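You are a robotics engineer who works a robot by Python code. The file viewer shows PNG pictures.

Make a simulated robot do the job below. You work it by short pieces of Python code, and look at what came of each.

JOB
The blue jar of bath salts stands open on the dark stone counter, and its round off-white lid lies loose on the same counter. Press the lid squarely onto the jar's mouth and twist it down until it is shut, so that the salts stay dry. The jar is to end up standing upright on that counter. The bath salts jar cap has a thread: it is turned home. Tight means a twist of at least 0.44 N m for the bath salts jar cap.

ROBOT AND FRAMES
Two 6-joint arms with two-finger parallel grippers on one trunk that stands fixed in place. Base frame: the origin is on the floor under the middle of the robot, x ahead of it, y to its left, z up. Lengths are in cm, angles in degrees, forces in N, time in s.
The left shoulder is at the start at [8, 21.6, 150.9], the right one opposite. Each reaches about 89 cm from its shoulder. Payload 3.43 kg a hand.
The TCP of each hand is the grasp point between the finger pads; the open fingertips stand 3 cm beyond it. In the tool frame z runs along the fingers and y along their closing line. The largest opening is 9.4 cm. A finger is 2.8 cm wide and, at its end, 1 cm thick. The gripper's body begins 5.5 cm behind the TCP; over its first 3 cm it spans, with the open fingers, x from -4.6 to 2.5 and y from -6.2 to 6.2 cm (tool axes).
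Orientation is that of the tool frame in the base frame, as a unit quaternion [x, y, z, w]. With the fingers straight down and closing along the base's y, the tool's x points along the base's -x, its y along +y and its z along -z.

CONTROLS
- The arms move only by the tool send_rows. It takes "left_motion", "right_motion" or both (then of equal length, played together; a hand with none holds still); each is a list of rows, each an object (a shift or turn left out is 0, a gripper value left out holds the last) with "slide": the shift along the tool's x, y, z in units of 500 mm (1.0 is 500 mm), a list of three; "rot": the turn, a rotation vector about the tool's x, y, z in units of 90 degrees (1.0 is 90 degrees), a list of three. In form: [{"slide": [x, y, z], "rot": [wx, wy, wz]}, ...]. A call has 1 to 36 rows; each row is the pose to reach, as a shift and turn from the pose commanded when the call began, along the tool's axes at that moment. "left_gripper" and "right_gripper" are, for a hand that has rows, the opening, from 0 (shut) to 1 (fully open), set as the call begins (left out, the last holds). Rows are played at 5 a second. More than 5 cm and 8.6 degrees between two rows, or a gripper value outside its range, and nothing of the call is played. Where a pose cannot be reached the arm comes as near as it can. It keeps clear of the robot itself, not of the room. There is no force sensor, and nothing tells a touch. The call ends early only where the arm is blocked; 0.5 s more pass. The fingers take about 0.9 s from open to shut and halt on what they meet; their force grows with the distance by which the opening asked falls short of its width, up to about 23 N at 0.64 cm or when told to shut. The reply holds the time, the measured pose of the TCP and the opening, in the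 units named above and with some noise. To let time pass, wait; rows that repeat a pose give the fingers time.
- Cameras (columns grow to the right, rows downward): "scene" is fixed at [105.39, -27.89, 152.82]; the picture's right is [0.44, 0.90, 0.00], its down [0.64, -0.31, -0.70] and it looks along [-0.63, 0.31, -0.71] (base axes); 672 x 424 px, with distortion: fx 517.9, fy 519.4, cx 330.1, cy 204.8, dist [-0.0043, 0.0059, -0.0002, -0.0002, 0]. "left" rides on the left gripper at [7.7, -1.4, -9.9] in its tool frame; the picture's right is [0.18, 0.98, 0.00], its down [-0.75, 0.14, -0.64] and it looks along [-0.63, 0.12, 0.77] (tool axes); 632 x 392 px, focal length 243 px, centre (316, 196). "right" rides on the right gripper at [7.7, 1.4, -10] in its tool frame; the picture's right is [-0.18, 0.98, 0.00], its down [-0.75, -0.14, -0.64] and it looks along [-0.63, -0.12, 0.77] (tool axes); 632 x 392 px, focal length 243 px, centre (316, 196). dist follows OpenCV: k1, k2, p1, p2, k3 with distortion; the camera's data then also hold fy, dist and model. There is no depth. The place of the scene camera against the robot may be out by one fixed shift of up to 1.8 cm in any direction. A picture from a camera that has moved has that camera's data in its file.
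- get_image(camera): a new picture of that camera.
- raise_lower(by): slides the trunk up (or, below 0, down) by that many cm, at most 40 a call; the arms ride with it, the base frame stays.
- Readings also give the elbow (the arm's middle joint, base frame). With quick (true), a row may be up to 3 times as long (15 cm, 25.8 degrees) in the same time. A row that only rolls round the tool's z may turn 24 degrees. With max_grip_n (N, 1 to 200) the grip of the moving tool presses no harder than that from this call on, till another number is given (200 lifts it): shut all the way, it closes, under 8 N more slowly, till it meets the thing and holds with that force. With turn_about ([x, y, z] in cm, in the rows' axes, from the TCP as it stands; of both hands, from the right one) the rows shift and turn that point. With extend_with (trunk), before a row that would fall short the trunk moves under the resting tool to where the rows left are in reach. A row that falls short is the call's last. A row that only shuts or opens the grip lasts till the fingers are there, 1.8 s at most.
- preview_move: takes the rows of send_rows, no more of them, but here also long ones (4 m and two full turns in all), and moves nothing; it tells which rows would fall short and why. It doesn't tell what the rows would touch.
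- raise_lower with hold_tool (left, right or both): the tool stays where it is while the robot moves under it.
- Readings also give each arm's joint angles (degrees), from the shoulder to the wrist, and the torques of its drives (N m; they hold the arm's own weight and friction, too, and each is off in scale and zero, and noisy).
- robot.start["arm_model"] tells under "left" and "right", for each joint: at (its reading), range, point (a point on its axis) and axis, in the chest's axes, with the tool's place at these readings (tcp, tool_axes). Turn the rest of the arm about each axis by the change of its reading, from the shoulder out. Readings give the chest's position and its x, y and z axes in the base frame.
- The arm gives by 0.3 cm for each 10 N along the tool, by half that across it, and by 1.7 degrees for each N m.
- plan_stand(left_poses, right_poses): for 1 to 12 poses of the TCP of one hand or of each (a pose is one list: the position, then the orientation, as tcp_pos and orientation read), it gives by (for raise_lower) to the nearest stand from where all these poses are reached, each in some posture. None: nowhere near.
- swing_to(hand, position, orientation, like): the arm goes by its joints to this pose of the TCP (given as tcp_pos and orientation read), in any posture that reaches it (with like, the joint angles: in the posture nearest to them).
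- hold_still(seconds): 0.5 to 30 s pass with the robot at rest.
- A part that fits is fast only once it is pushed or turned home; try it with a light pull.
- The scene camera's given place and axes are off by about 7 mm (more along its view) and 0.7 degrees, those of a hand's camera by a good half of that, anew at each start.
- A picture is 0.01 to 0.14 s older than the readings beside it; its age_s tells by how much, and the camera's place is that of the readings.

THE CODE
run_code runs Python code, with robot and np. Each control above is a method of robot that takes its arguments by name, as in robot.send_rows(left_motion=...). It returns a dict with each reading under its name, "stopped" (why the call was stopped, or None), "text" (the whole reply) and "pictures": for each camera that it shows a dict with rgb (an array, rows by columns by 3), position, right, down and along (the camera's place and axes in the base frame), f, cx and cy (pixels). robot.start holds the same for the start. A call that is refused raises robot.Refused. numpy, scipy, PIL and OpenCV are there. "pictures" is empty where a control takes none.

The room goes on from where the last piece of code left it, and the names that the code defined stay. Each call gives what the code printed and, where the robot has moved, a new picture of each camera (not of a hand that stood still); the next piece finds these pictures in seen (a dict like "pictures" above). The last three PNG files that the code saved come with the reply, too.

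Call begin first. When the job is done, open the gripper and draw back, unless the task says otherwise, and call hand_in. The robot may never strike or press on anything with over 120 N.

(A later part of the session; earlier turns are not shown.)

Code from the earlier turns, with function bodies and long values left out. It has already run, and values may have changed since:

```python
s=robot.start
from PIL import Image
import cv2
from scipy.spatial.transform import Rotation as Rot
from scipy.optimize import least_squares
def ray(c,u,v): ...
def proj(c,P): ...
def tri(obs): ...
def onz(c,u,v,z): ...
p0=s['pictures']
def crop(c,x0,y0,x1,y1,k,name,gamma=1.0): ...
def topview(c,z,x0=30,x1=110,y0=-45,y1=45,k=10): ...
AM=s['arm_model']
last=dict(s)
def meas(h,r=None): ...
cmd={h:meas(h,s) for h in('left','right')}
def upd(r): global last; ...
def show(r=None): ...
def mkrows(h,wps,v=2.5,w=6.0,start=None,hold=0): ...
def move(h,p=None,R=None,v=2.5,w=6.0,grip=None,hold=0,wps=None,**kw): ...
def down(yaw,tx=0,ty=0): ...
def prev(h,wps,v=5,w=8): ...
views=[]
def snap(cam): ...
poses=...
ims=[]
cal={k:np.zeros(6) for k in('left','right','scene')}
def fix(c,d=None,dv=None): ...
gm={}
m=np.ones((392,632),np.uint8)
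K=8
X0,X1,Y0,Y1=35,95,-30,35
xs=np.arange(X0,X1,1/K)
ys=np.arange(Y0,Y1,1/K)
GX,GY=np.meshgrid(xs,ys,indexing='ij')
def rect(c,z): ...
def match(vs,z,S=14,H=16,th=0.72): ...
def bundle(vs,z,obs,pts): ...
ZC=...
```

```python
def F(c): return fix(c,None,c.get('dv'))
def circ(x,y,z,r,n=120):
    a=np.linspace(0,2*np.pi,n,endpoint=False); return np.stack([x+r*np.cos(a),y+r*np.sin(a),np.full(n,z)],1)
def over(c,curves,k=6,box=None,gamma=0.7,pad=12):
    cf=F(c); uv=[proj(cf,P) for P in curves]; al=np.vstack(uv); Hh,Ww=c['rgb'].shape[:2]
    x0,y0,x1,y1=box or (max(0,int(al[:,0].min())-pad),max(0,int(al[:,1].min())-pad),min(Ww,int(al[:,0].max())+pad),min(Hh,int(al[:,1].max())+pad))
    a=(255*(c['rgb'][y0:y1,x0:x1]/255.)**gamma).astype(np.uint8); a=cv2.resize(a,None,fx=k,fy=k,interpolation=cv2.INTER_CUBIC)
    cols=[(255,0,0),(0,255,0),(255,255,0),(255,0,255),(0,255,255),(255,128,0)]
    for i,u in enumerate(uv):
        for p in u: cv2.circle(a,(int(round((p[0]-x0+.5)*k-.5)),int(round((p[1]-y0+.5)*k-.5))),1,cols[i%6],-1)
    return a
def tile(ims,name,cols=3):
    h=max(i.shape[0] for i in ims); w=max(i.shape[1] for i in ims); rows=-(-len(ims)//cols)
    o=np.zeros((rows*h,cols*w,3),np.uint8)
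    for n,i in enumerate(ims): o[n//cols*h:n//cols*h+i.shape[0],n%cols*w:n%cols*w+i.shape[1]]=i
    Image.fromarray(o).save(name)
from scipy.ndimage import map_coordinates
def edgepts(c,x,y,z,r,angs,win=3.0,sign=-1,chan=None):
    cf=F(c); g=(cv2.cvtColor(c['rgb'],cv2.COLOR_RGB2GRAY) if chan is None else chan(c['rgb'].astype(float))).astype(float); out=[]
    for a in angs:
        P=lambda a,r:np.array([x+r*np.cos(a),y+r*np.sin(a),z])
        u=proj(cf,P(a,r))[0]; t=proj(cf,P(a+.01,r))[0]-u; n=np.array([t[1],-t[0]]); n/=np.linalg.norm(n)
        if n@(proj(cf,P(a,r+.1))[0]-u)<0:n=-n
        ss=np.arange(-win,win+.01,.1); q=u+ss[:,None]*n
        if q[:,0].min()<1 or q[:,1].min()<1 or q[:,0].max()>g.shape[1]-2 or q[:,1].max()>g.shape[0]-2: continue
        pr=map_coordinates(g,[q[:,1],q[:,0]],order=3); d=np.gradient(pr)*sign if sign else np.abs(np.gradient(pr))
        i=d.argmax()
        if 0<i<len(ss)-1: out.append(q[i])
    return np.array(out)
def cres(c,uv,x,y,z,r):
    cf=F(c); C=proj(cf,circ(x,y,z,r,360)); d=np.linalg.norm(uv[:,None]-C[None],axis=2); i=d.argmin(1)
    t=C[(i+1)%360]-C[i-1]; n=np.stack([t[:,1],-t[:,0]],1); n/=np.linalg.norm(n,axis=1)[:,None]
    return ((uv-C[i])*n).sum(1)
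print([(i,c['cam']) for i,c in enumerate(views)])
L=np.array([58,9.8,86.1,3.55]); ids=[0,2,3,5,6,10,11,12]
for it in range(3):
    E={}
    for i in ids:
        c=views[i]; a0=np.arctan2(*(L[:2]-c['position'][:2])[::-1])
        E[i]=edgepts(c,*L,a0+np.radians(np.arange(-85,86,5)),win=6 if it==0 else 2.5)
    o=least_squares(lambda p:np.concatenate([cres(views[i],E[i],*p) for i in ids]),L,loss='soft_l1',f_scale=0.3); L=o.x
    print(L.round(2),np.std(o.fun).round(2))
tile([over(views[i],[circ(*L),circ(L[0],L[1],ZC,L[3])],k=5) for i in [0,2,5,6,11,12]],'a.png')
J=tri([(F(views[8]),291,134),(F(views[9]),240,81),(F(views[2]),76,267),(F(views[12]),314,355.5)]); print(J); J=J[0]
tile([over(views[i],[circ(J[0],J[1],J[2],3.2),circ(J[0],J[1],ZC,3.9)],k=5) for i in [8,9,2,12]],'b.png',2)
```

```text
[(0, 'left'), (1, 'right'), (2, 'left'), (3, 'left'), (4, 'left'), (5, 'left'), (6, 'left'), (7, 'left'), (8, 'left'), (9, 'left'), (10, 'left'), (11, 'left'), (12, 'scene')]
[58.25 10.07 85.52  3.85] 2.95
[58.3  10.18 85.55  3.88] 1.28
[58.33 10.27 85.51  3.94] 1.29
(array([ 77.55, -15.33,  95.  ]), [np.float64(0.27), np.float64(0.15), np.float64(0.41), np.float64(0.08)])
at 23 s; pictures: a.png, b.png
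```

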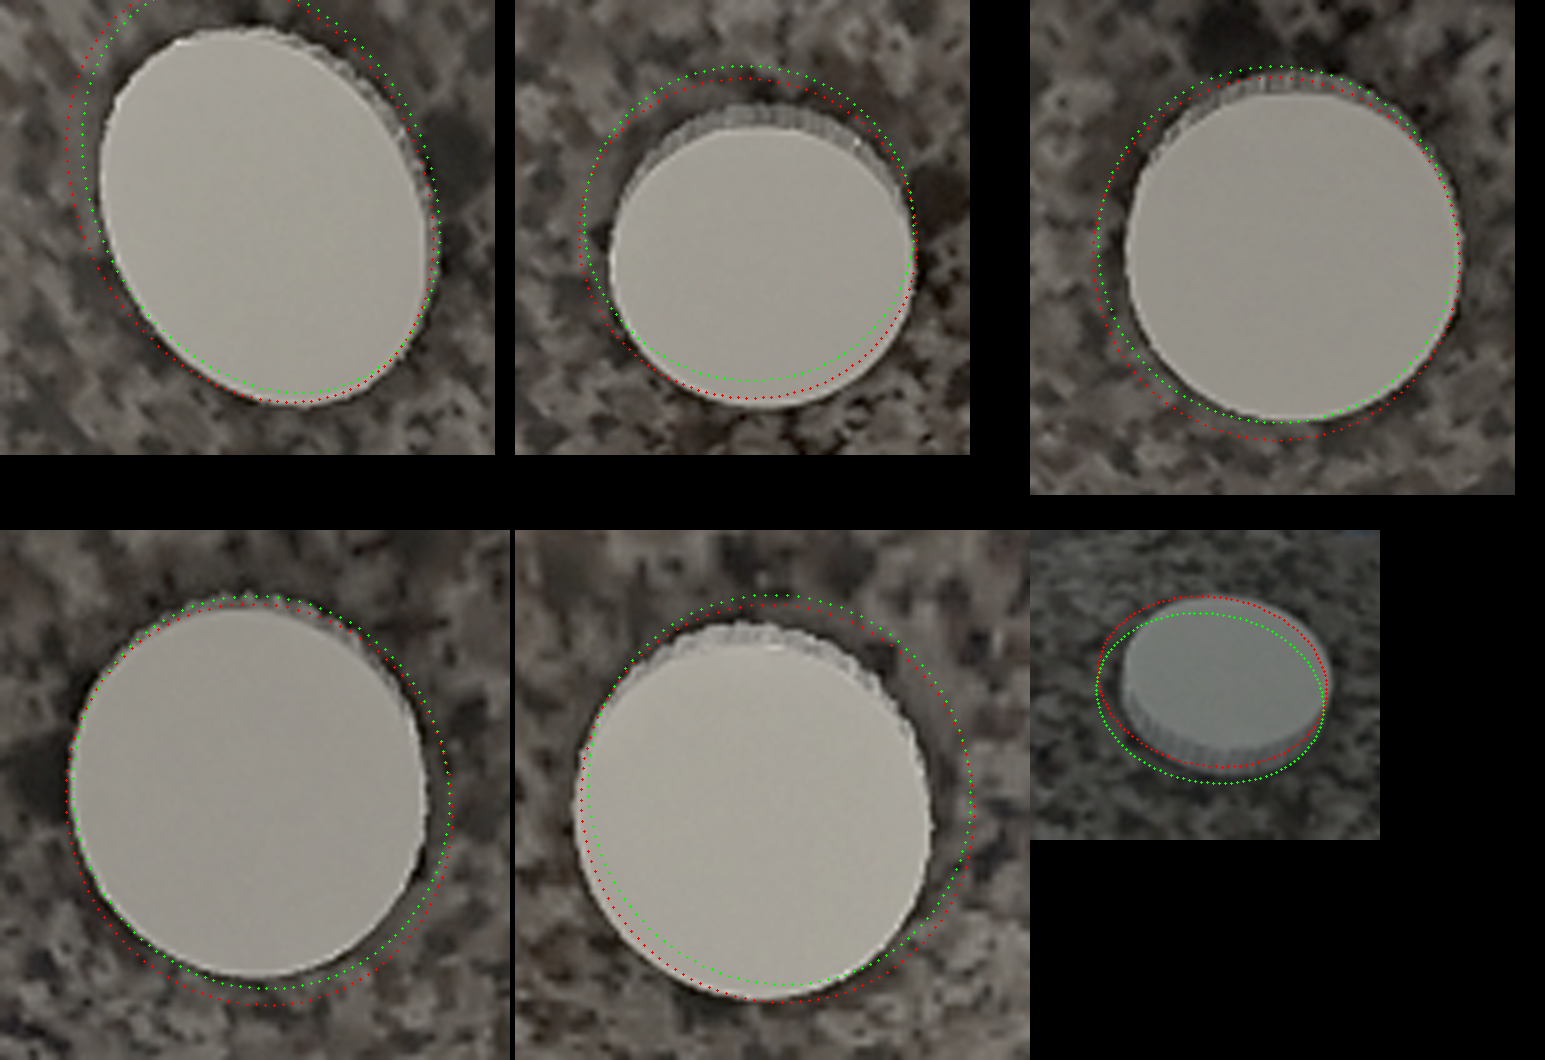

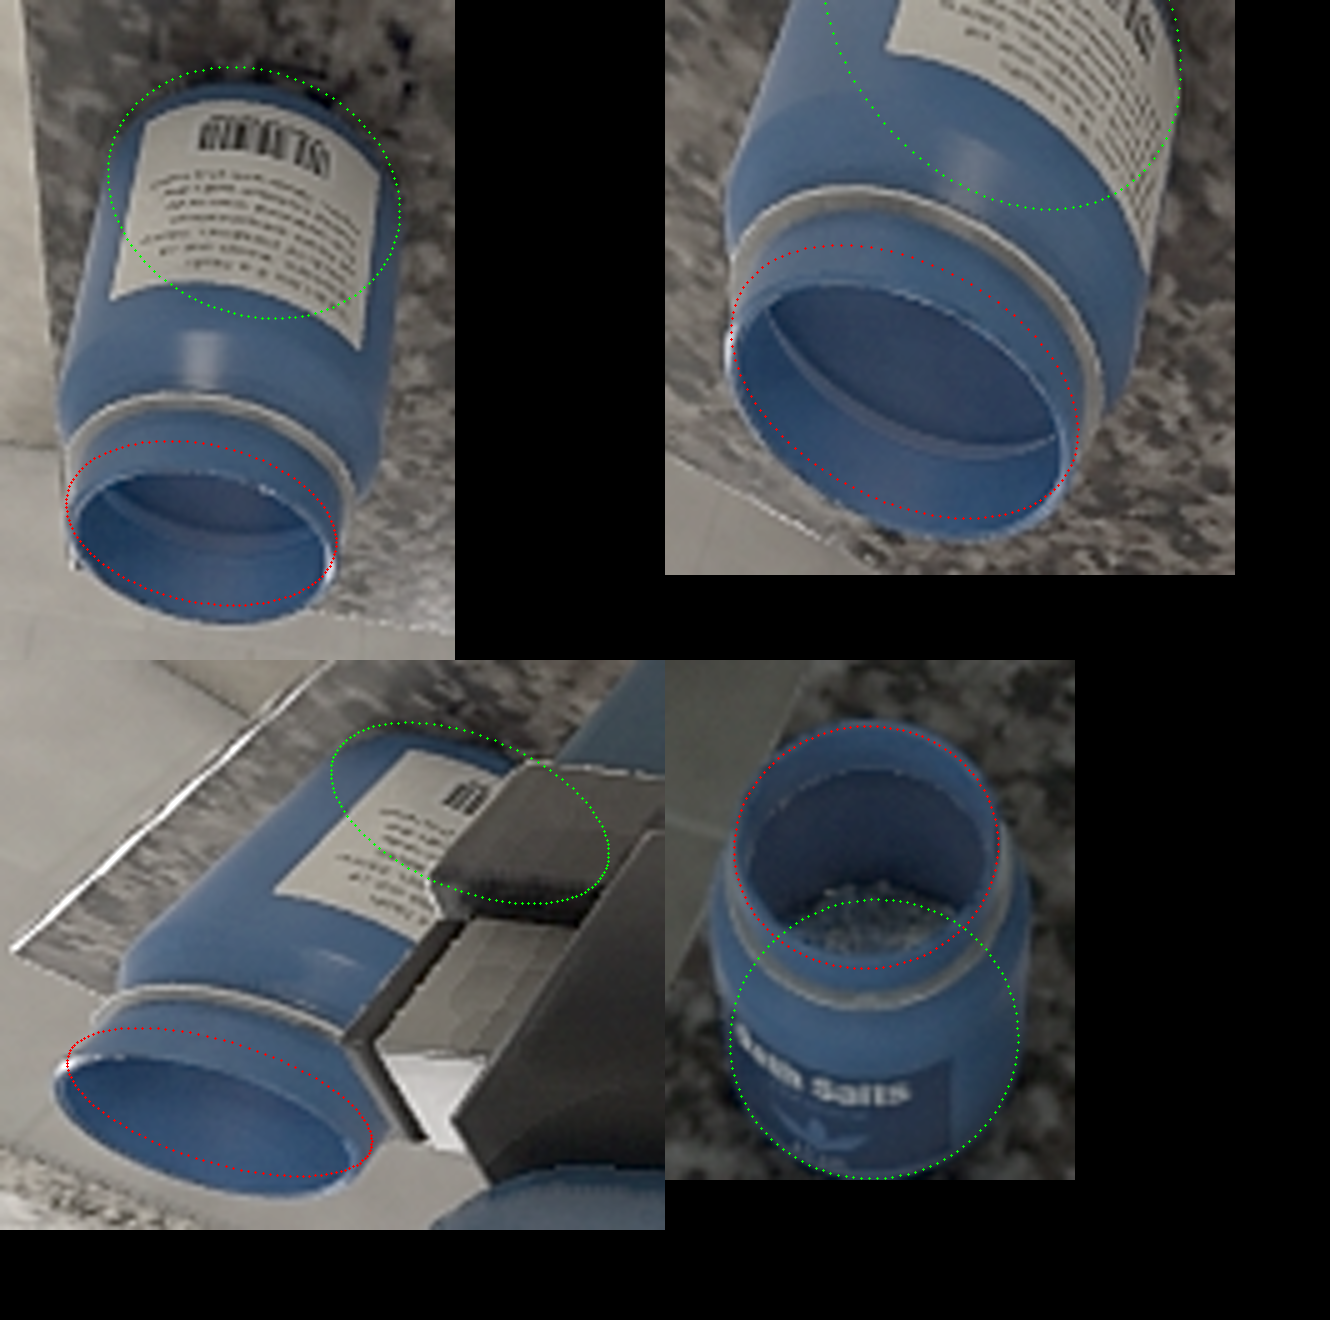

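```python
L=np.array([58.4,10.6,86.1,3.55]); ids=[0,2,3,5,6,10,11,12]
for it in range(4):
    E={}
    for i in ids:
        c=views[i]; a0=np.arctan2(*(L[:2]-c['position'][:2])[::-1])
        E[i]=edgepts(c,*L,a0+np.radians(np.arange(-85,86,5)),win=5 if it<2 else 2.5)
    o=least_squares(lambda p:np.concatenate([cres(views[i],E[i],*p) for i in ids]),L,loss='soft_l1',f_scale=0.3); L=o.x
    print(L.round(2),np.std(o.fun).round(2))
tile([over(views[i],[circ(*L),circ(L[0],L[1],ZC,L[3])],k=5) for i in [0,2,5,6,11,12]],'a.png')
blue=lambda a:(a[...,2]-a[...,0])
J=np.array([77.65,-15.4,95.5,3.25]); ids=[8,9,2,12]
for it in range(4):
    E={}
    for i in ids:
        c=views[i]; a0=np.arctan2(*(J[:2]-c['position'][:2])[::-1])
        E[i]=edgepts(c,*J,a0+np.radians(np.arange(-80,81,5)),win=3 if it<2 else 2,chan=blue)
    o=least_squares(lambda p:np.concatenate([cres(views[i],E[i],*p) for i in ids]),J,loss='soft_l1',f_scale=0.3); J=o.x
    print(J.round(2),np.std(o.fun).round(2))
tile([over(views[i],[circ(*J),circ(J[0],J[1],ZC+.5,3.95),circ(J[0],J[1],J[2]-1.6,3.5),circ(J[0],J[1],ZC+7.8,3.95)],k=6) for i in [8,9,2,12]],'b.png',2)
```

```text
[58.63 10.67 86.04  3.52] 0.15
[58.63 10.67 86.04  3.52] 0.15
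[58.63 10.67 86.04  3.52] 0.15
[58.63 10.67 86.04  3.52] 0.15
[ 77.66 -15.34  95.52   3.18] 0.23
[ 77.66 -15.34  95.52   3.18] 0.23
[ 77.66 -15.35  95.51   3.18] 0.23
[ 77.66 -15.34  95.51   3.18] 0.23
at 23 s; pictures: a.png, b.png
```

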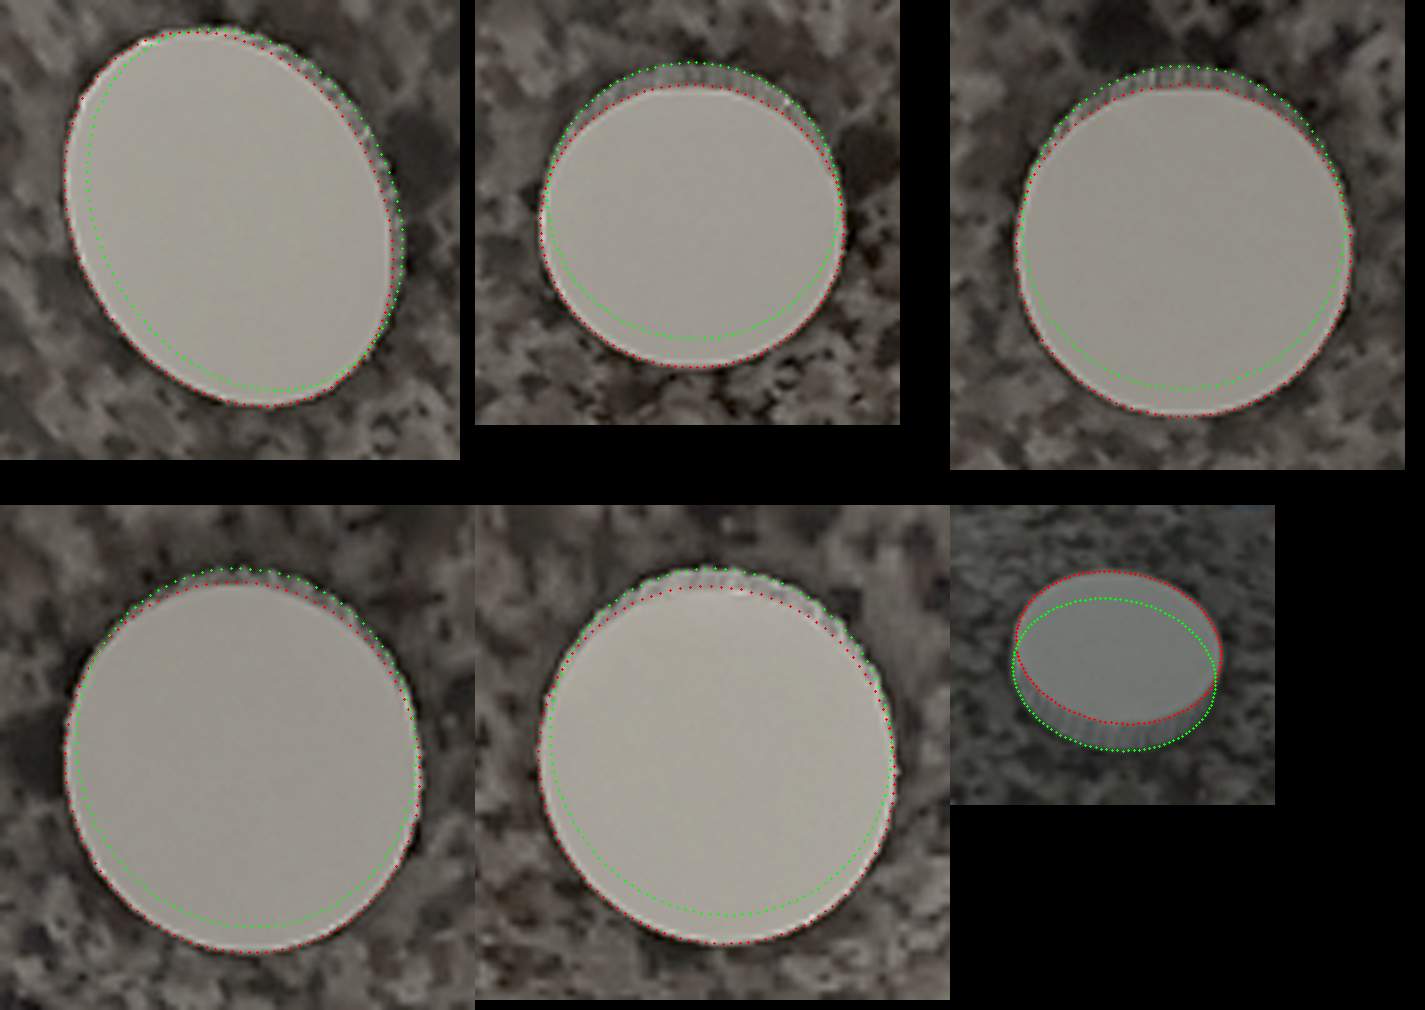

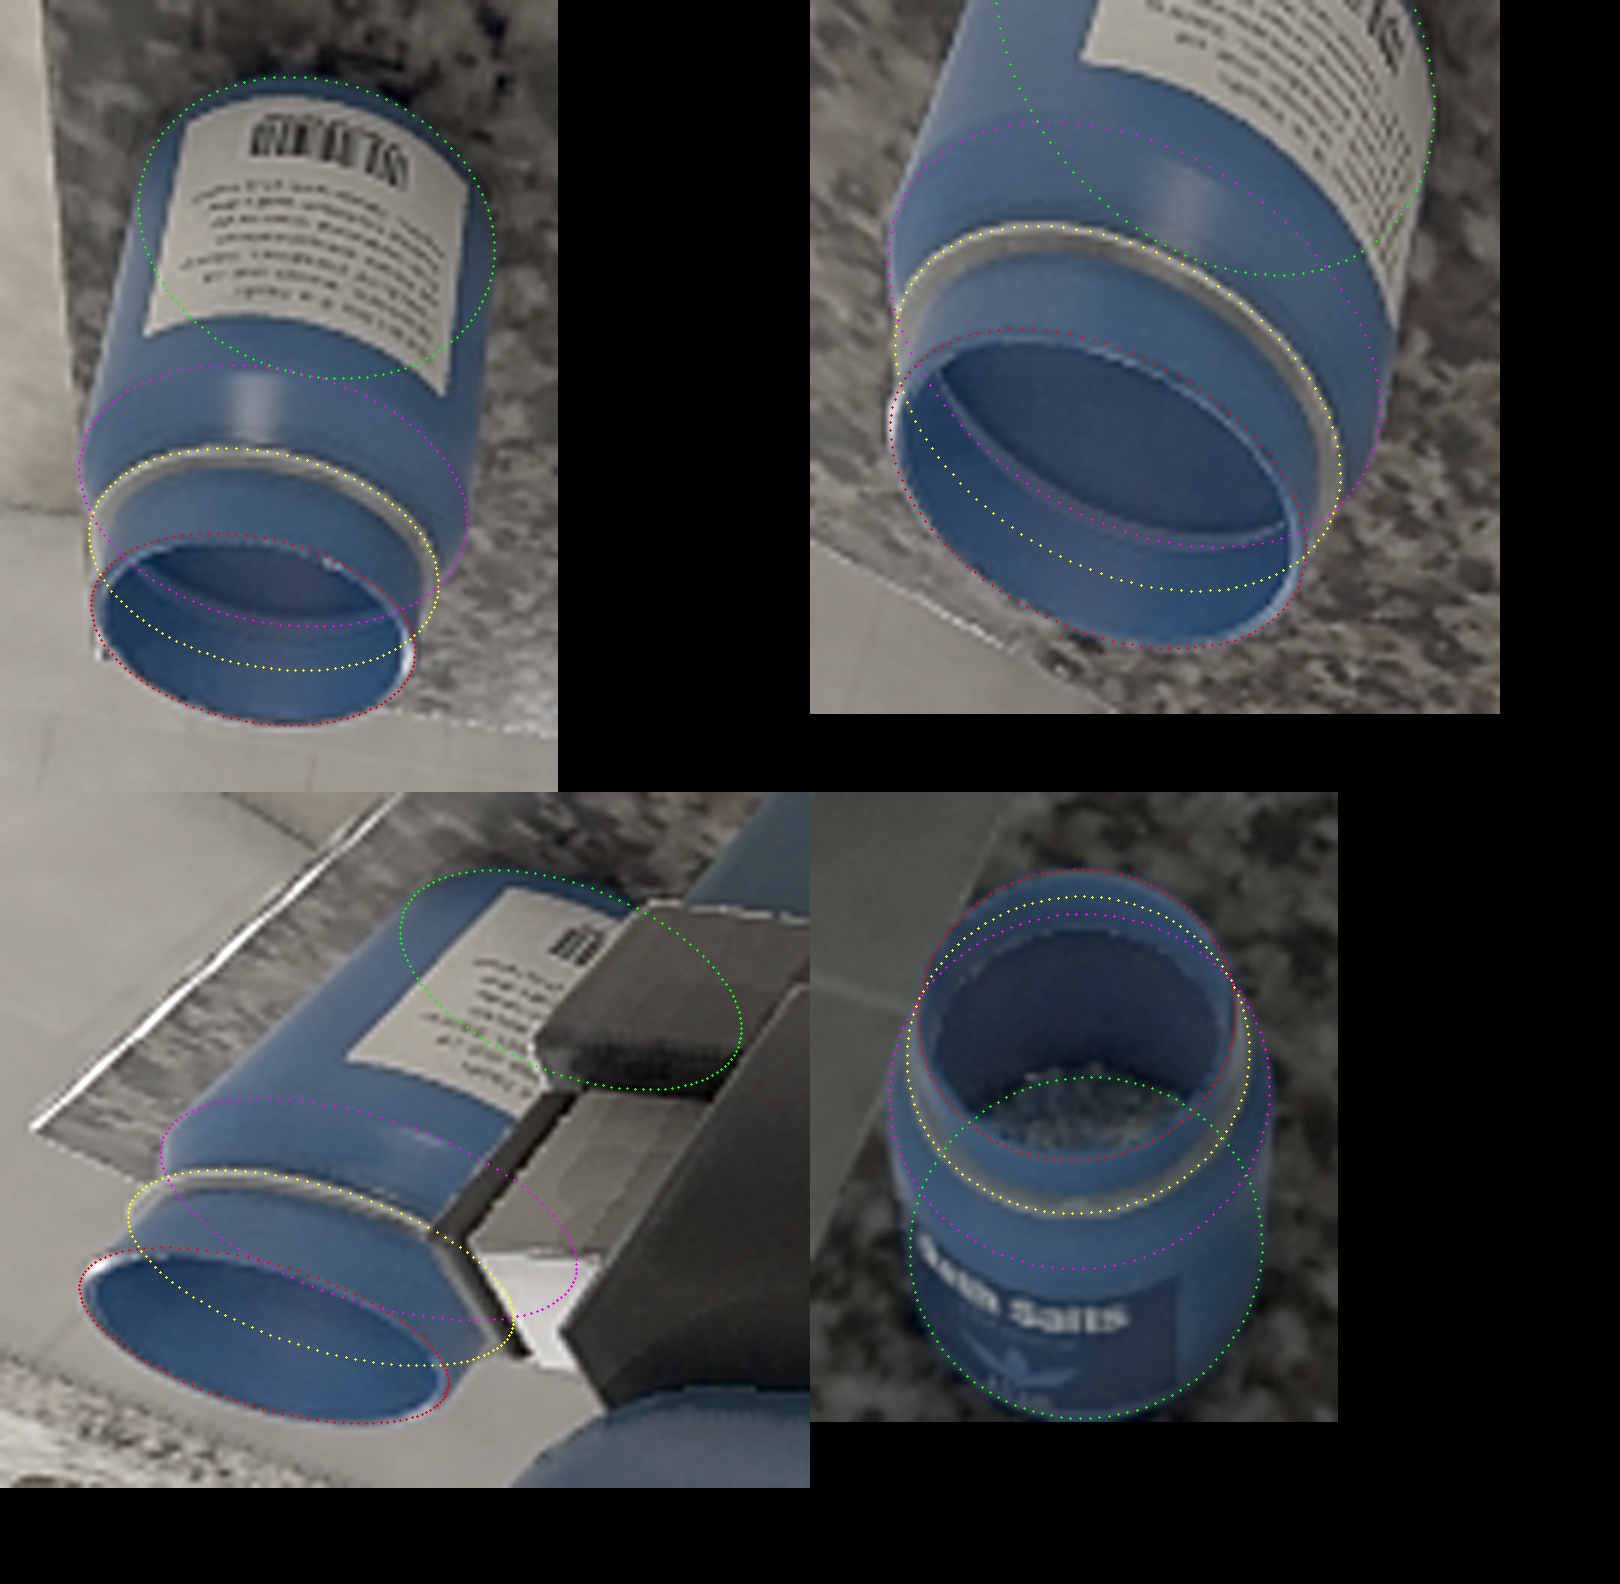

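```python
def fk(h,q,cz=150.8,full=False):
    m=AM[h]; R=Rot.identity(); t=np.zeros(3); pts=[]
    for i in range(7):
        pt=np.array(m['point'][i]); pts.append(R.apply(pt)+t)
        ax=np.array(m['axis'][i])
        if np.linalg.norm(ax)<.5: continue
        Ri=Rot.from_rotvec(ax/np.linalg.norm(ax)*np.radians(q[i]-m['at'][i]))
        t=t+R.apply(pt-Ri.apply(pt)); R=R*Ri
    o=np.array([0.11,-0.02,cz])
    p=R.apply(m['tcp'])+t+o; Rt=R*Rot.from_matrix(np.array(m['tool_axes']).T)
    return (p,Rt,np.array(pts)+o) if full else (p,Rt)
def ik(h,p,R,q0,cz=150.8):
    idx=[0,1,3,4,5,6]; rg=np.array(AM[h]['range'])[idx]
    def f(x):
        q=np.zeros(7);q[idx]=x; pp,RR=fk(h,q,cz); return np.r_[pp-p,20*(RR*R.inv()).as_rotvec()]
    o=least_squares(f,np.clip(np.array(q0,float)[idx],rg[:,0]+.1,rg[:,1]-.1),bounds=(rg[:,0],rg[:,1]))
    q=np.zeros(7);q[idx]=o.x; return q.round(1),round(np.linalg.norm(o.fun),2)
print(fk('left',last['left_joint angles'])[0],last['left_tcp_pos'])
def side(az,pitch):
    a,b=np.radians([az,pitch]); z=np.array([np.cos(a)*np.cos(b),np.sin(a)*np.cos(b),-np.sin(b)]); x=np.array([np.cos(a)*np.sin(b),np.sin(a)*np.sin(b),np.cos(b)])
    return Rot.from_matrix(np.stack([x,np.cross(z,x),z],1))
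def gp(xy,az,z=90.3,off=0.8): return np.array([xy[0]-off*np.cos(np.radians(az)),xy[1]-off*np.sin(np.radians(az)),z])
seeds=[[0,30,0,40,60,40,150],[0,30,0,40,-60,40,-150],[0,30,0,40,120,-40,50],[0,30,0,40,-120,-40,-50]]
for cz in (140,125):
  for xy,az in [(J[:2],25),(J[:2],40),((58,6),45),((58,6),60)]:
    print(cz,np.round(xy,1),az,[q.tolist() for q,e in [ik('right',gp(xy,az),side(az,4),sd,cz) for sd in seeds] if e<.1])
for cz in (145,142,139,136):
    print(cz,[(ik('left',np.array([58,6,z]),down(0),[-15,25,0,75,0,-100,15],cz)) for z in (97.5,102)])
```

```text
[58.09250207  8.94350768 99.9669386 ] [58.05, 8.86, 99.89]
140 [ 77.7 -15.3] 25 []
140 [ 77.7 -15.3] 40 []
140 [58  6] 45 [[-19.8, 6.4, 0.0, 66.8, -65.5, 27.8, -119.1], [-19.8, 6.4, 0.0, 66.8, 114.4, -27.8, 60.9], [-19.8, 6.4, 0.0, 66.8, -65.5, 27.8, -119.1]]
140 [58  6] 60 [[-13.2, 12.5, 0.0, 58.7, -78.1, 48.1, -111.7], [-13.1, 12.5, 0.0, 58.7, 101.9, -48.1, 68.3], [-13.2, 12.5, 0.0, 58.7, -78.1, 48.1, -111.7]]
125 [ 77.7 -15.3] 25 [[3.1, 24.7, 0.0, 68.6, 75.7, -29.0, 104.1], [3.1, 24.7, 0.0, 68.6, -104.2, 29.0, -76.0], [3.1, 24.7, 0.0, 68.6, 75.7, -29.0, 104.1], [3.1, 24.7, 0.0, 68.6, -104.2, 29.0, -76.0]]
125 [ 77.7 -15.3] 40 [[7.9, 31.6, 0.0, 57.2, 85.7, -48.0, 92.0], [7.9, 31.6, 0.0, 57.2, -94.3, 47.9, -88.0], [7.9, 31.6, 0.0, 57.2, 85.7, -48.0, 92.0], [7.9, 31.6, 0.0, 57.2, -94.3, 47.9, -88.0]]
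125 [58  6] 45 [[-19.8, 2.4, 0.0, 99.2, 59.5, -29.5, 122.2], [-19.8, 2.4, 0.0, 99.1, -120.4, 29.5, -57.8], [-19.8, 2.4, 0.0, 99.2, 59.5, -29.5, 122.2], [-19.8, 2.4, 0.0, 99.1, -120.4, 29.5, -57.8]]
125 [58  6] 60 [[-13.1, 7.6, 0.0, 92.9, 75.2, -48.8, 107.7], [-13.2, 7.6, 0.0, 92.9, -104.8, 48.8, -72.3], [-13.1, 7.6, 0.0, 92.9, 75.2, -48.8, 107.7], [-13.2, 7.6, 0.0, 92.9, -104.8, 48.8, -72.3]]
145 [(array([ -17.3,   28.4,    0. ,   73.9,    0. , -102.2,   17.3]), np.float64(0.0)), (array([ -17.3,   29.6,    0. ,   79.9,    0. , -109.6,   17.3]), np.float64(0.0))]
142 [(array([ -17.3,   29.1,    0. ,   78.1,    0. , -107.2,   17.3]), np.float64(0.0)), (array([ -17.3,   30.9,    0. ,   83.3,    0. , -114.2,   17.3]), np.float64(0.0))]
139 [(array([ -17.3,   30.2,    0. ,   81.7,    0. , -111.9,   17.3]), np.float64(0.0)), (array([ -17.3,   31.5,    0. ,   86.4,    0. , -115. ,   17.3]), np.float64(1.46))]
136 [(array([ -17.3,   31.3,    0. ,   84.8,    0. , -115. ,   17.3]), np.float64(0.59)), (array([ -17.3,   31.9,    0. ,   89.5,    0. , -115. ,   17.3]), np.float64(3.15))]
at 23 s; pictures: none, as the robot has not moved
```

```python
def settle(h,p,R=None,n=2,tol=0.05):
    R=R or cmd[h][1]
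    for _ in range(n):
        pm,Rm=meas(h); e=np.array(p)-pm
        if np.linalg.norm(e)<tol or np.linalg.norm(e)>0.6: break
        move(h,cmd[h][0]+e,hold=1)
    print(h,'at',meas(h)[0],'err',(meas(h)[0]-p).round(2),'rot err',np.degrees((meas(h)[1]*R.inv()).as_rotvec()).round(2))
move('left',(L[0],L[1],91),down(125),v=2,hold=2); settle('left',(L[0],L[1],91))
c=snap('left')
move('left',cmd['left'][0]-[0,0,2.7],v=0.8,hold=2); show()
c2=snap('left')
tile([over(k,[circ(*L),circ(L[0],L[1],ZC,L[3])],k=3,pad=50) for k in (c,c2)],'a.png',2)
```

```text
left at [58.5  10.75 90.92] err [-0.13  0.08 -0.08] rot err [-0.05  0.15  0.13]
t 26.9 stopped None chest [-0.03, -0.1, 150.77]
left [58.63 10.74 88.24] z-axis [-0.003 -0.001 -1.   ] x-axis [ 0.575 -0.818 -0.001] w 9.44 q [-12.0, 33.1, 0.0, 38.1, 0.1, -71.3, 137.1] tau [0.84, 16.95, -0.26, 6.05, -0.14, 0.04, 0.02]
right [ 58.94 -26.45 110.15] z-axis [ 0.002  0.    -1.   ] x-axis [-1.     0.    -0.002] w 9.42 q [5.4, 28.9, 0.0, 85.6, 0.0, -114.5, -5.4] tau [-0.75, 18.82, 0.47, 6.88, 0.12, -0.14, 0.05]
at 27 s; pictures: scene, left, a.png
```

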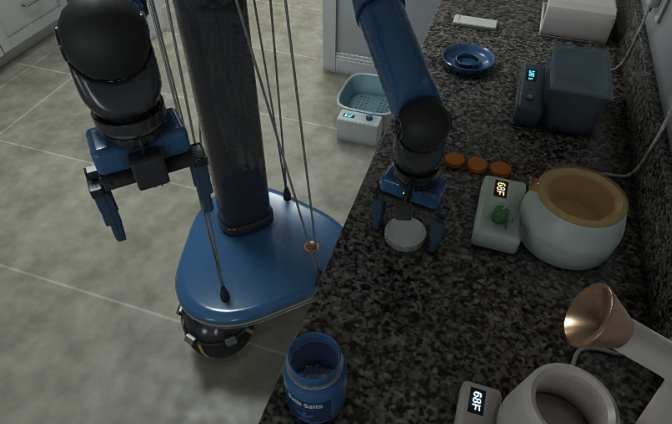

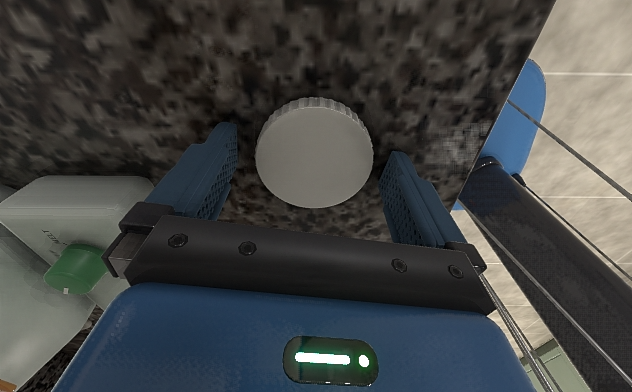

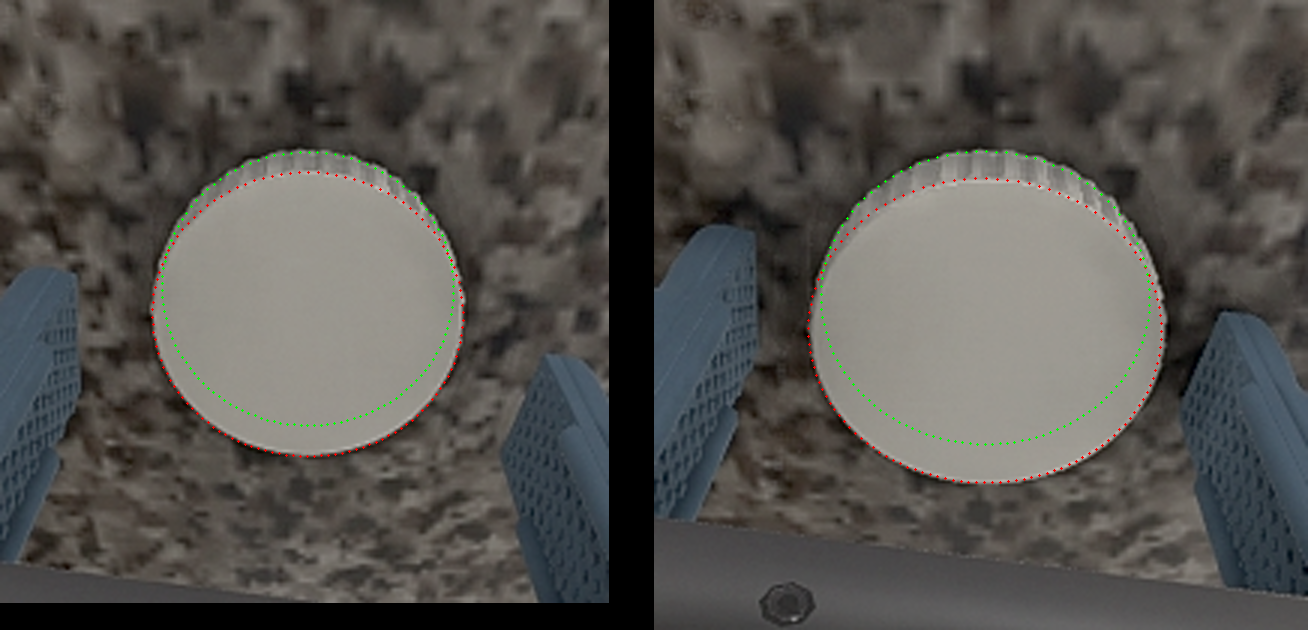

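```python
def tp(c,P): p,R=c['pose']; return R.apply(np.atleast_2d(P))+p
def seg(a,b,n=15): return np.linspace(a,b,n)
def tips(c,w): return [tp(c,np.vstack([seg([1.4,sg*w/2,3],[-1.4,sg*w/2,3]),seg([1.4,sg*w/2,3],[1.4,sg*w/2,-2])])) for sg in(1,-1)]
move('left',cmd['left'][0]-[0,0.05,0.33],v=0.4,hold=2); show()
c=snap('left')
move('left',grip=0.0,hold=5,max_grip_n=200); show()
c2=snap('left')
tile([over(k,[circ(*L),circ(L[0],L[1],ZC,L[3])]+tips(k,w),k=4,box=(195,80,435,240)) for k,w in ((c,9.44),(c2,last['left_gripper_width']))],'a.png',1)
```

```text
t 27.6 stopped None chest [-0.09, -0.07, 150.77]
left [58.55 10.73 87.97] z-axis [-0.001 -0.002 -1.   ] x-axis [ 0.575 -0.818  0.001] w 9.44 q [-12.1, 33.5, 0.0, 36.9, 0.0, -70.4, 137.3] tau [-0.18, 15.38, -0.28, 6.21, 0.2, 0.09, -0.17]
right [ 58.9  -26.43 110.18] z-axis [ 0.002  0.    -1.   ] x-axis [-1.     0.    -0.002] w 9.42 q [5.4, 28.9, 0.0, 85.6, 0.0, -114.5, -5.4] tau [-0.33, 18.58, 0.43, 6.77, 0.2, -0.14, 0.01]
t 29.6 stopped None chest [-0.06, 0.03, 150.82]
left [58.62 10.73 88.04] z-axis [ 0.003  0.001 -1.   ] x-axis [ 0.57  -0.822  0.001] w 6.89 q [-12.2, 33.5, 0.0, 36.8, -0.1, -70.3, 137.0] tau [0.27, 14.67, 0.35, 5.38, 0.19, 0.43, -0.23]
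right [ 58.88 -26.45 110.19] z-axis [ 0.002  0.    -1.   ] x-axis [-1.     0.    -0.002] w 9.42 q [5.4, 28.9, 0.0, 85.6, 0.0, -114.5, -5.4] tau [-0.79, 19.02, -0.03, 6.77, 0.21, -0.11, 0.03]
at 30 s; pictures: scene, left, a.png
```

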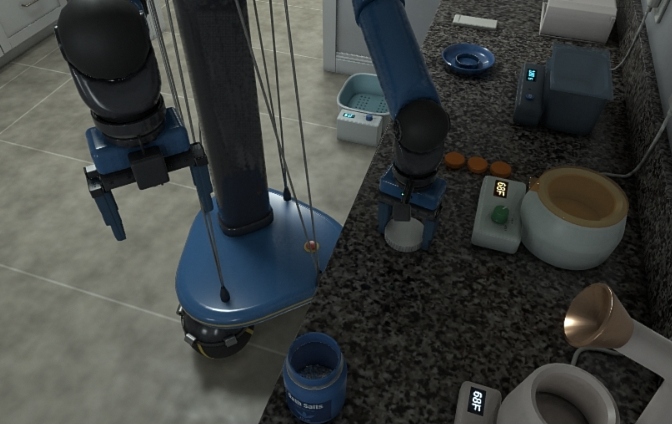

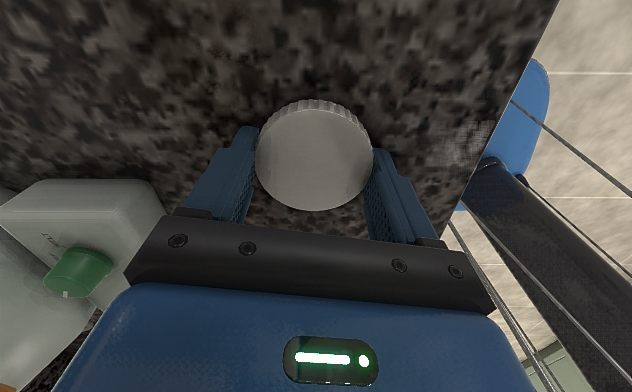

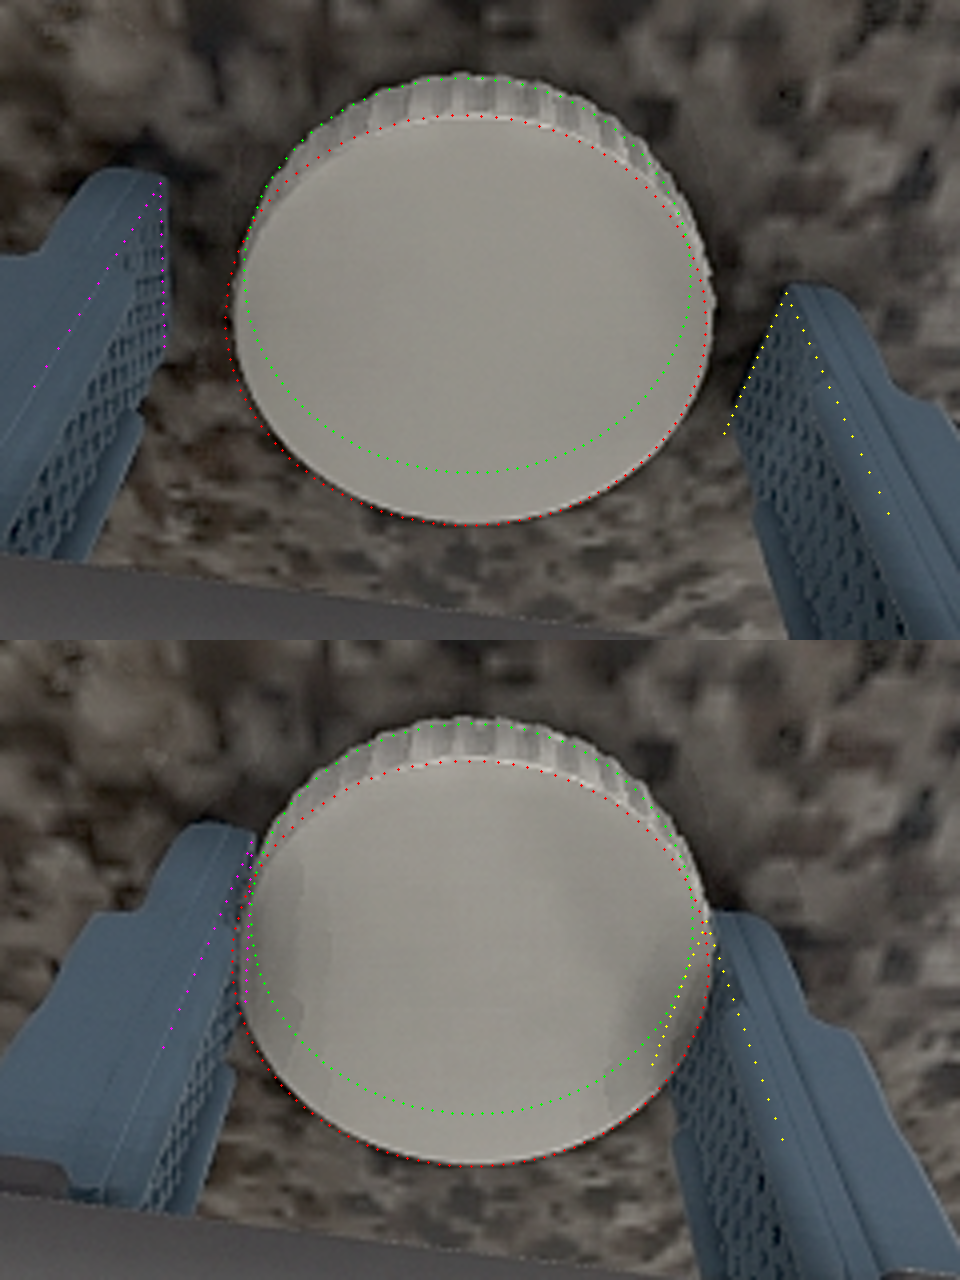

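```python
cgrip=c2
move('left',cmd['left'][0]+[0,0,14],v=2,hold=1); show()
c=snap('left')
def toolcam(c):
    cf=fix(c); p,R=c['pose']; o=dict(cf); o['position']=R.inv().apply(cf['position']-p)
    for k in('right','down','along'): o[k]=R.inv().apply(cf[k])
    o['cam']='none'; o.pop('dv',None); return o
cal['none']=np.zeros(6)
def lid_in_hand(c,l0=(0,0,2.0),free_z=False):
    t=toolcam(c); l=np.array(l0,float)
    for it in range(3):
        E=edgepts(t,*l,3.52,np.radians(np.arange(115,246,4)),win=4 if it==0 else 2.5)
        o=least_squares(lambda p:np.r_[cres(t,E,*p,3.52),(p[2]-l0[2])*(0.1 if free_z else 50)],l,loss='soft_l1',f_scale=0.3); l=o.x
    return l,np.std(o.fun),t
for k in(cgrip,c): print(lid_in_hand(k)[:2],lid_in_hand(k,free_z=True)[:2])
l,_,t=lid_in_hand(c)
Image.fromarray(over(t,[circ(*l,3.52),circ(l[0],l[1],l[2]+1.4,3.52)],k=5,pad=25)).save('a.png')
for cz in (125,):
    for p,R in [((58,12,105),down(0,0,-40)),((60,12,108),down(0,0,-45))]:
        q,e=ik('left',np.array(p),R,[-15,25,0,75,0,-100,15],cz); print(q,e,fk('left',q,cz,True)[2][3:].round(0).tolist(), ik('left',np.array(p),R,q,150.8))
    for off in (14,0.8):
        q,e=ik('right',gp(J,43,off=off),side(43,4),[7,30,0,60,85,-48,92],cz); print(q,e,fk('right',q,cz,True)[2][3:].round(0).tolist())
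```

```text
t 31.4 stopped None chest [-0.01, 0.03, 150.82]
left [ 58.54  10.76 102.04] z-axis [ 0.003  0.001 -1.   ] x-axis [ 0.57  -0.822  0.001] w 6.89 q [-12.2, 27.1, 0.0, 73.6, -0.1, -100.6, 136.9] tau [0.82, 15.93, -0.05, 6.87, 0.0, 0.11, -0.23]
right [ 58.91 -26.46 110.17] z-axis [ 0.002  0.    -1.   ] x-axis [-1.     0.    -0.002] w 9.42 q [5.4, 28.9, 0.0, 85.6, 0.0, -114.5, -5.4] tau [-0.55, 18.71, 0.84, 7.04, 0.14, -0.13, 0.01]
(array([0.11611105, 0.07628123, 2.00030471]), np.float64(0.10563851779972618)) (array([0.07849206, 0.08013508, 2.03866078]), np.float64(0.09543204646252998))
(array([0.19485672, 0.13021831, 2.0000772 ]), np.float64(0.17194481261564484)) (array([0.18486853, 0.13007041, 2.00954683]), np.float64(0.17142548980345362))
[ -14.5   27.     0.   124.9  -10.1 -112.6    7.4] 0.0 [[27.0, 17.0, 94.0], [35.0, 15.0, 102.0], [45.0, 12.0, 121.0], [49.0, 12.0, 115.0]] (array([-14.6,   4.5,   0. , 102.5, -10. , -68.2,  15. ]), np.float64(0.0))
[ -14.3   30.2    0.   123.9  -10.7 -109.7    6.6] 0.0 [[29.0, 16.0, 96.0], [36.0, 14.0, 103.0], [45.0, 12.0, 123.0], [50.0, 12.0, 118.0]] (array([-14.3,   6.1,   0. , 103.8, -11. , -66.2,  14.7]), np.float64(0.0))
[ 21.2  19.6   0.   76.3  82.7 -64.9  98.5] 0.0 [[23.0, -27.0, 92.0], [32.0, -31.0, 89.0], [52.0, -39.0, 92.0], [58.0, -34.0, 91.0]]
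[  8.7  33.5   0.   53.8  86.9 -51.6  89.9] 0.0 [[31.0, -25.0, 97.0], [41.0, -27.0, 93.0], [62.0, -30.0, 92.0], [67.0, -25.0, 91.0]]
at 31 s; pictures: scene, left, a.png
```

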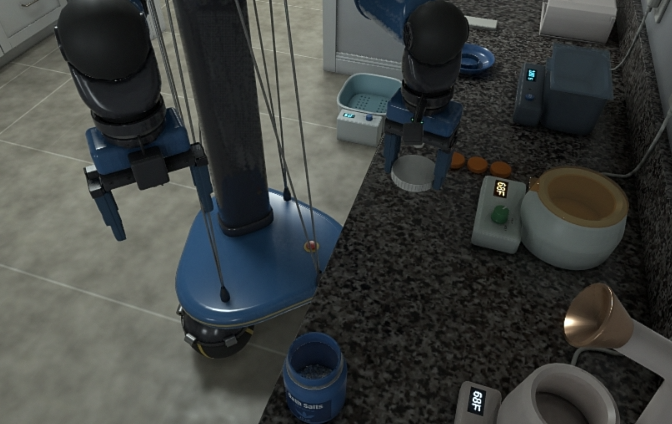

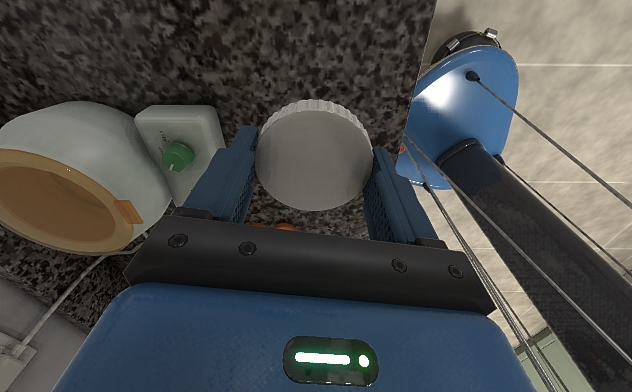

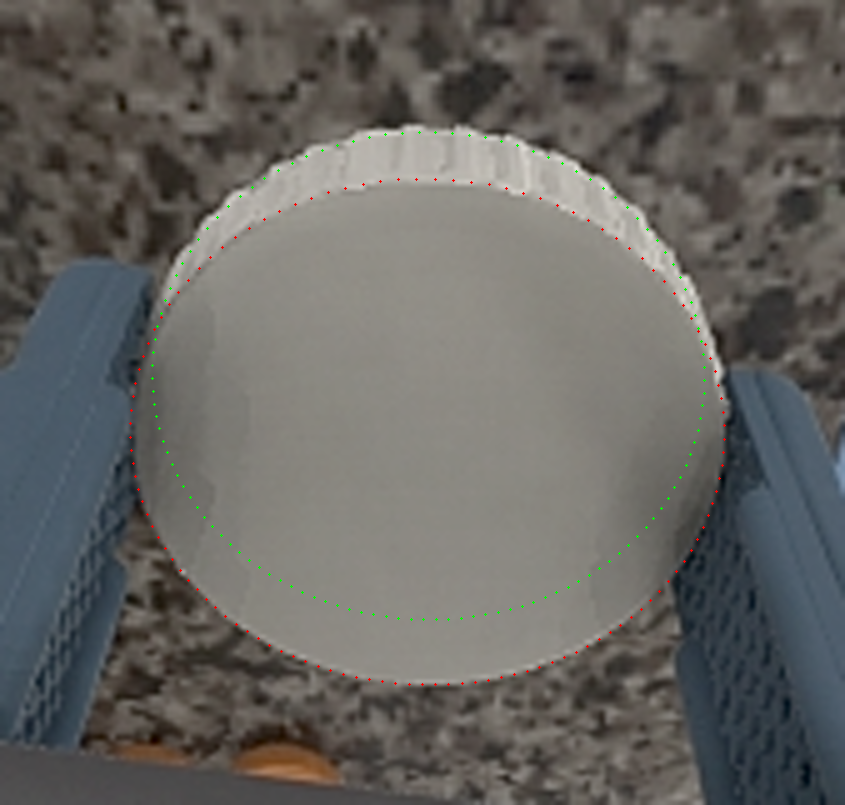

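```python
HE={}
for h in('left','right'):
    ps=[];Bs=[]
    for c in views:
        if c['cam']==h:
            p,R=c['pose']; ps.append(R.inv().apply(c['position']-p)); Bs.append(R.inv()*Rot.from_matrix(np.stack([c['right'],c['down'],c['along']],1)))
    print(h,np.mean(ps,0).round(3),np.std(ps,0).round(3),np.degrees(np.std([(b*Bs[0].inv()).as_rotvec() for b in Bs],0)).round(3))
    HE[h]=(np.mean(ps,0),Rot.concatenate(Bs).mean())
move('left',(58,14,108),down(0),w=7)
t=prev('left',[((60,14,114),down(0,0,-45)),((60,14,134),down(0,0,-45))]); print(t)
if 'every row' in t: move('left',wps=[((60,14,114),down(0,0,-45)),((60,14,134),down(0,0,-45))])
pr=gp(J,43,z=114.3,off=15); Rr=side(43,4)
q,e=ik('right',pr,Rr,[21,20,0,76,83,-65,98],150.8); print(q,e)
r=upd(robot.swing_to(hand='right',position=pr.tolist(),orientation=Rr.as_quat().tolist(),like=q.tolist())); cmd['right']=(pr,Rr); show()
```

```text
left [ 7.767 -1.43  -9.89 ] [0.091 0.071 0.07 ] [0.074 0.075 0.056]
right [ 7.64   1.51  -9.925] [0. 0. 0.] [0. 0. 0.]
every row is in reach
[ 22.3  19.    0.   74.   84.2 -65.7  95.1] 0.0
t 42.1 stopped None chest [0.13, -0.03, 150.86]
left [ 60.08  14.08 134.07] z-axis [ 0.706  0.002 -0.708] x-axis [-0.708  0.001 -0.706] w 6.89 q [-11.3, 30.3, 0.0, 124.7, -8.6, -110.4, 5.1] tau [0.63, 15.05, 0.85, 4.86, -0.22, 0.99, -0.1]
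right [ 66.7  -25.67 114.3 ] z-axis [ 0.728  0.682 -0.071] x-axis [0.052 0.048 0.997] w 9.42 q [22.3, 19.1, 0.0, 73.7, 84.2, -65.6, 95.0] tau [-0.99, 17.09, 0.43, 7.94, 1.24, -0.06, 0.0]
at 42 s; pictures: scene, right, left
```

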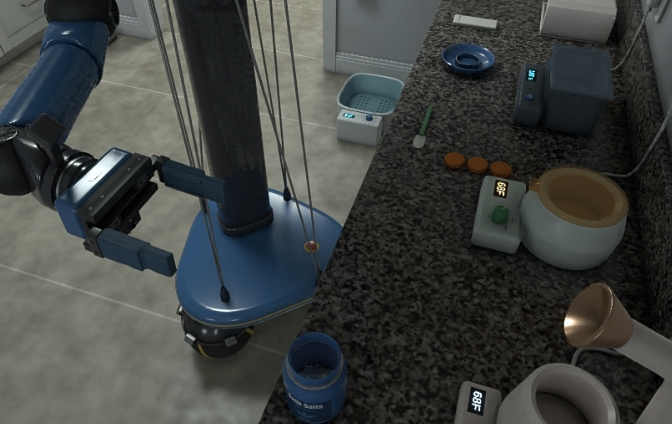

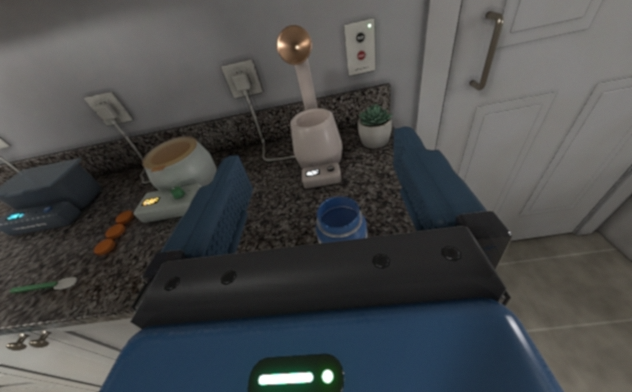

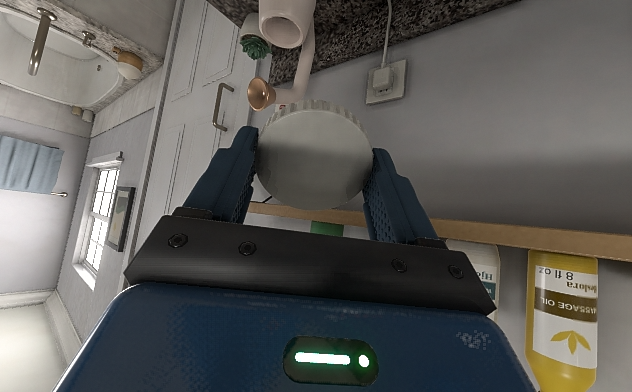

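```python
def trunk(by,hold=None):
    a={'hold_tool':hold} if hold else {}
    r=upd(robot.raise_lower(by=by,**a))
    for h in('left','right'):
        if hold not in(h,'both'): cmd[h]=(cmd[h][0]+[0,0,by],cmd[h][1])
    show(); print({h:(meas(h)[0]-cmd[h][0]).round(2) for h in cmd}); return r
n0=len(views)
snap('right')
trunk(-14); snap('right')
trunk(-10); snap('right'); snap('left')
JC=lambda x,y:[circ(x,y,J[2],3.18),circ(x,y,ZC+.5,3.95),circ(x,y,J[2]-1.6,3.5),circ(x,y,ZC+7.8,3.95)]
tile([over(c,JC(*J[:2]),k=5) for c in views[n0:]],'a.png',2)
```

```text
t 44.4 stopped None chest [0.02, -0.1, 136.94]
left [ 59.98  14.1  120.17] z-axis [ 0.706  0.002 -0.708] x-axis [-0.708  0.001 -0.706] w 6.89 q [-11.3, 30.3, 0.0, 124.6, -8.6, -110.4, 5.1] tau [0.51, 14.17, 0.47, 4.32, -0.09, 1.19, -0.08]
right [ 66.79 -25.5  100.3 ] z-axis [ 0.729  0.68  -0.072] x-axis [0.051 0.051 0.997] w 9.42 q [22.3, 19.2, 0.0, 73.8, 84.2, -65.6, 95.0] tau [-0.82, 16.68, 0.46, 7.32, 1.52, -0.03, -0.01]
{'left': array([-0.02,  0.1 ,  0.17]), 'right': array([0.1 , 0.07, 0.  ])}
t 46.1 stopped None chest [0.0, 0.0, 126.92]
left [ 59.85  14.05 110.15] z-axis [ 0.706  0.002 -0.708] x-axis [-0.708  0.001 -0.706] w 6.88 q [-11.3, 30.3, 0.0, 124.7, -8.6, -110.4, 5.0] tau [0.68, 14.21, 0.11, 5.09, -0.04, 1.11, -0.09]
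right [ 66.67 -25.6   90.37] z-axis [ 0.731  0.679 -0.07 ] x-axis [0.051 0.049 0.998] w 9.42 q [22.3, 19.2, 0.0, 73.8, 84.2, -65.6, 95.0] tau [-0.65, 16.27, 0.04, 7.44, 1.43, 0.0, -0.07]
{'left': array([-0.15,  0.05,  0.15]), 'right': array([-0.02, -0.03,  0.07])}
at 46 s; pictures: scene, right, left, a.png
```

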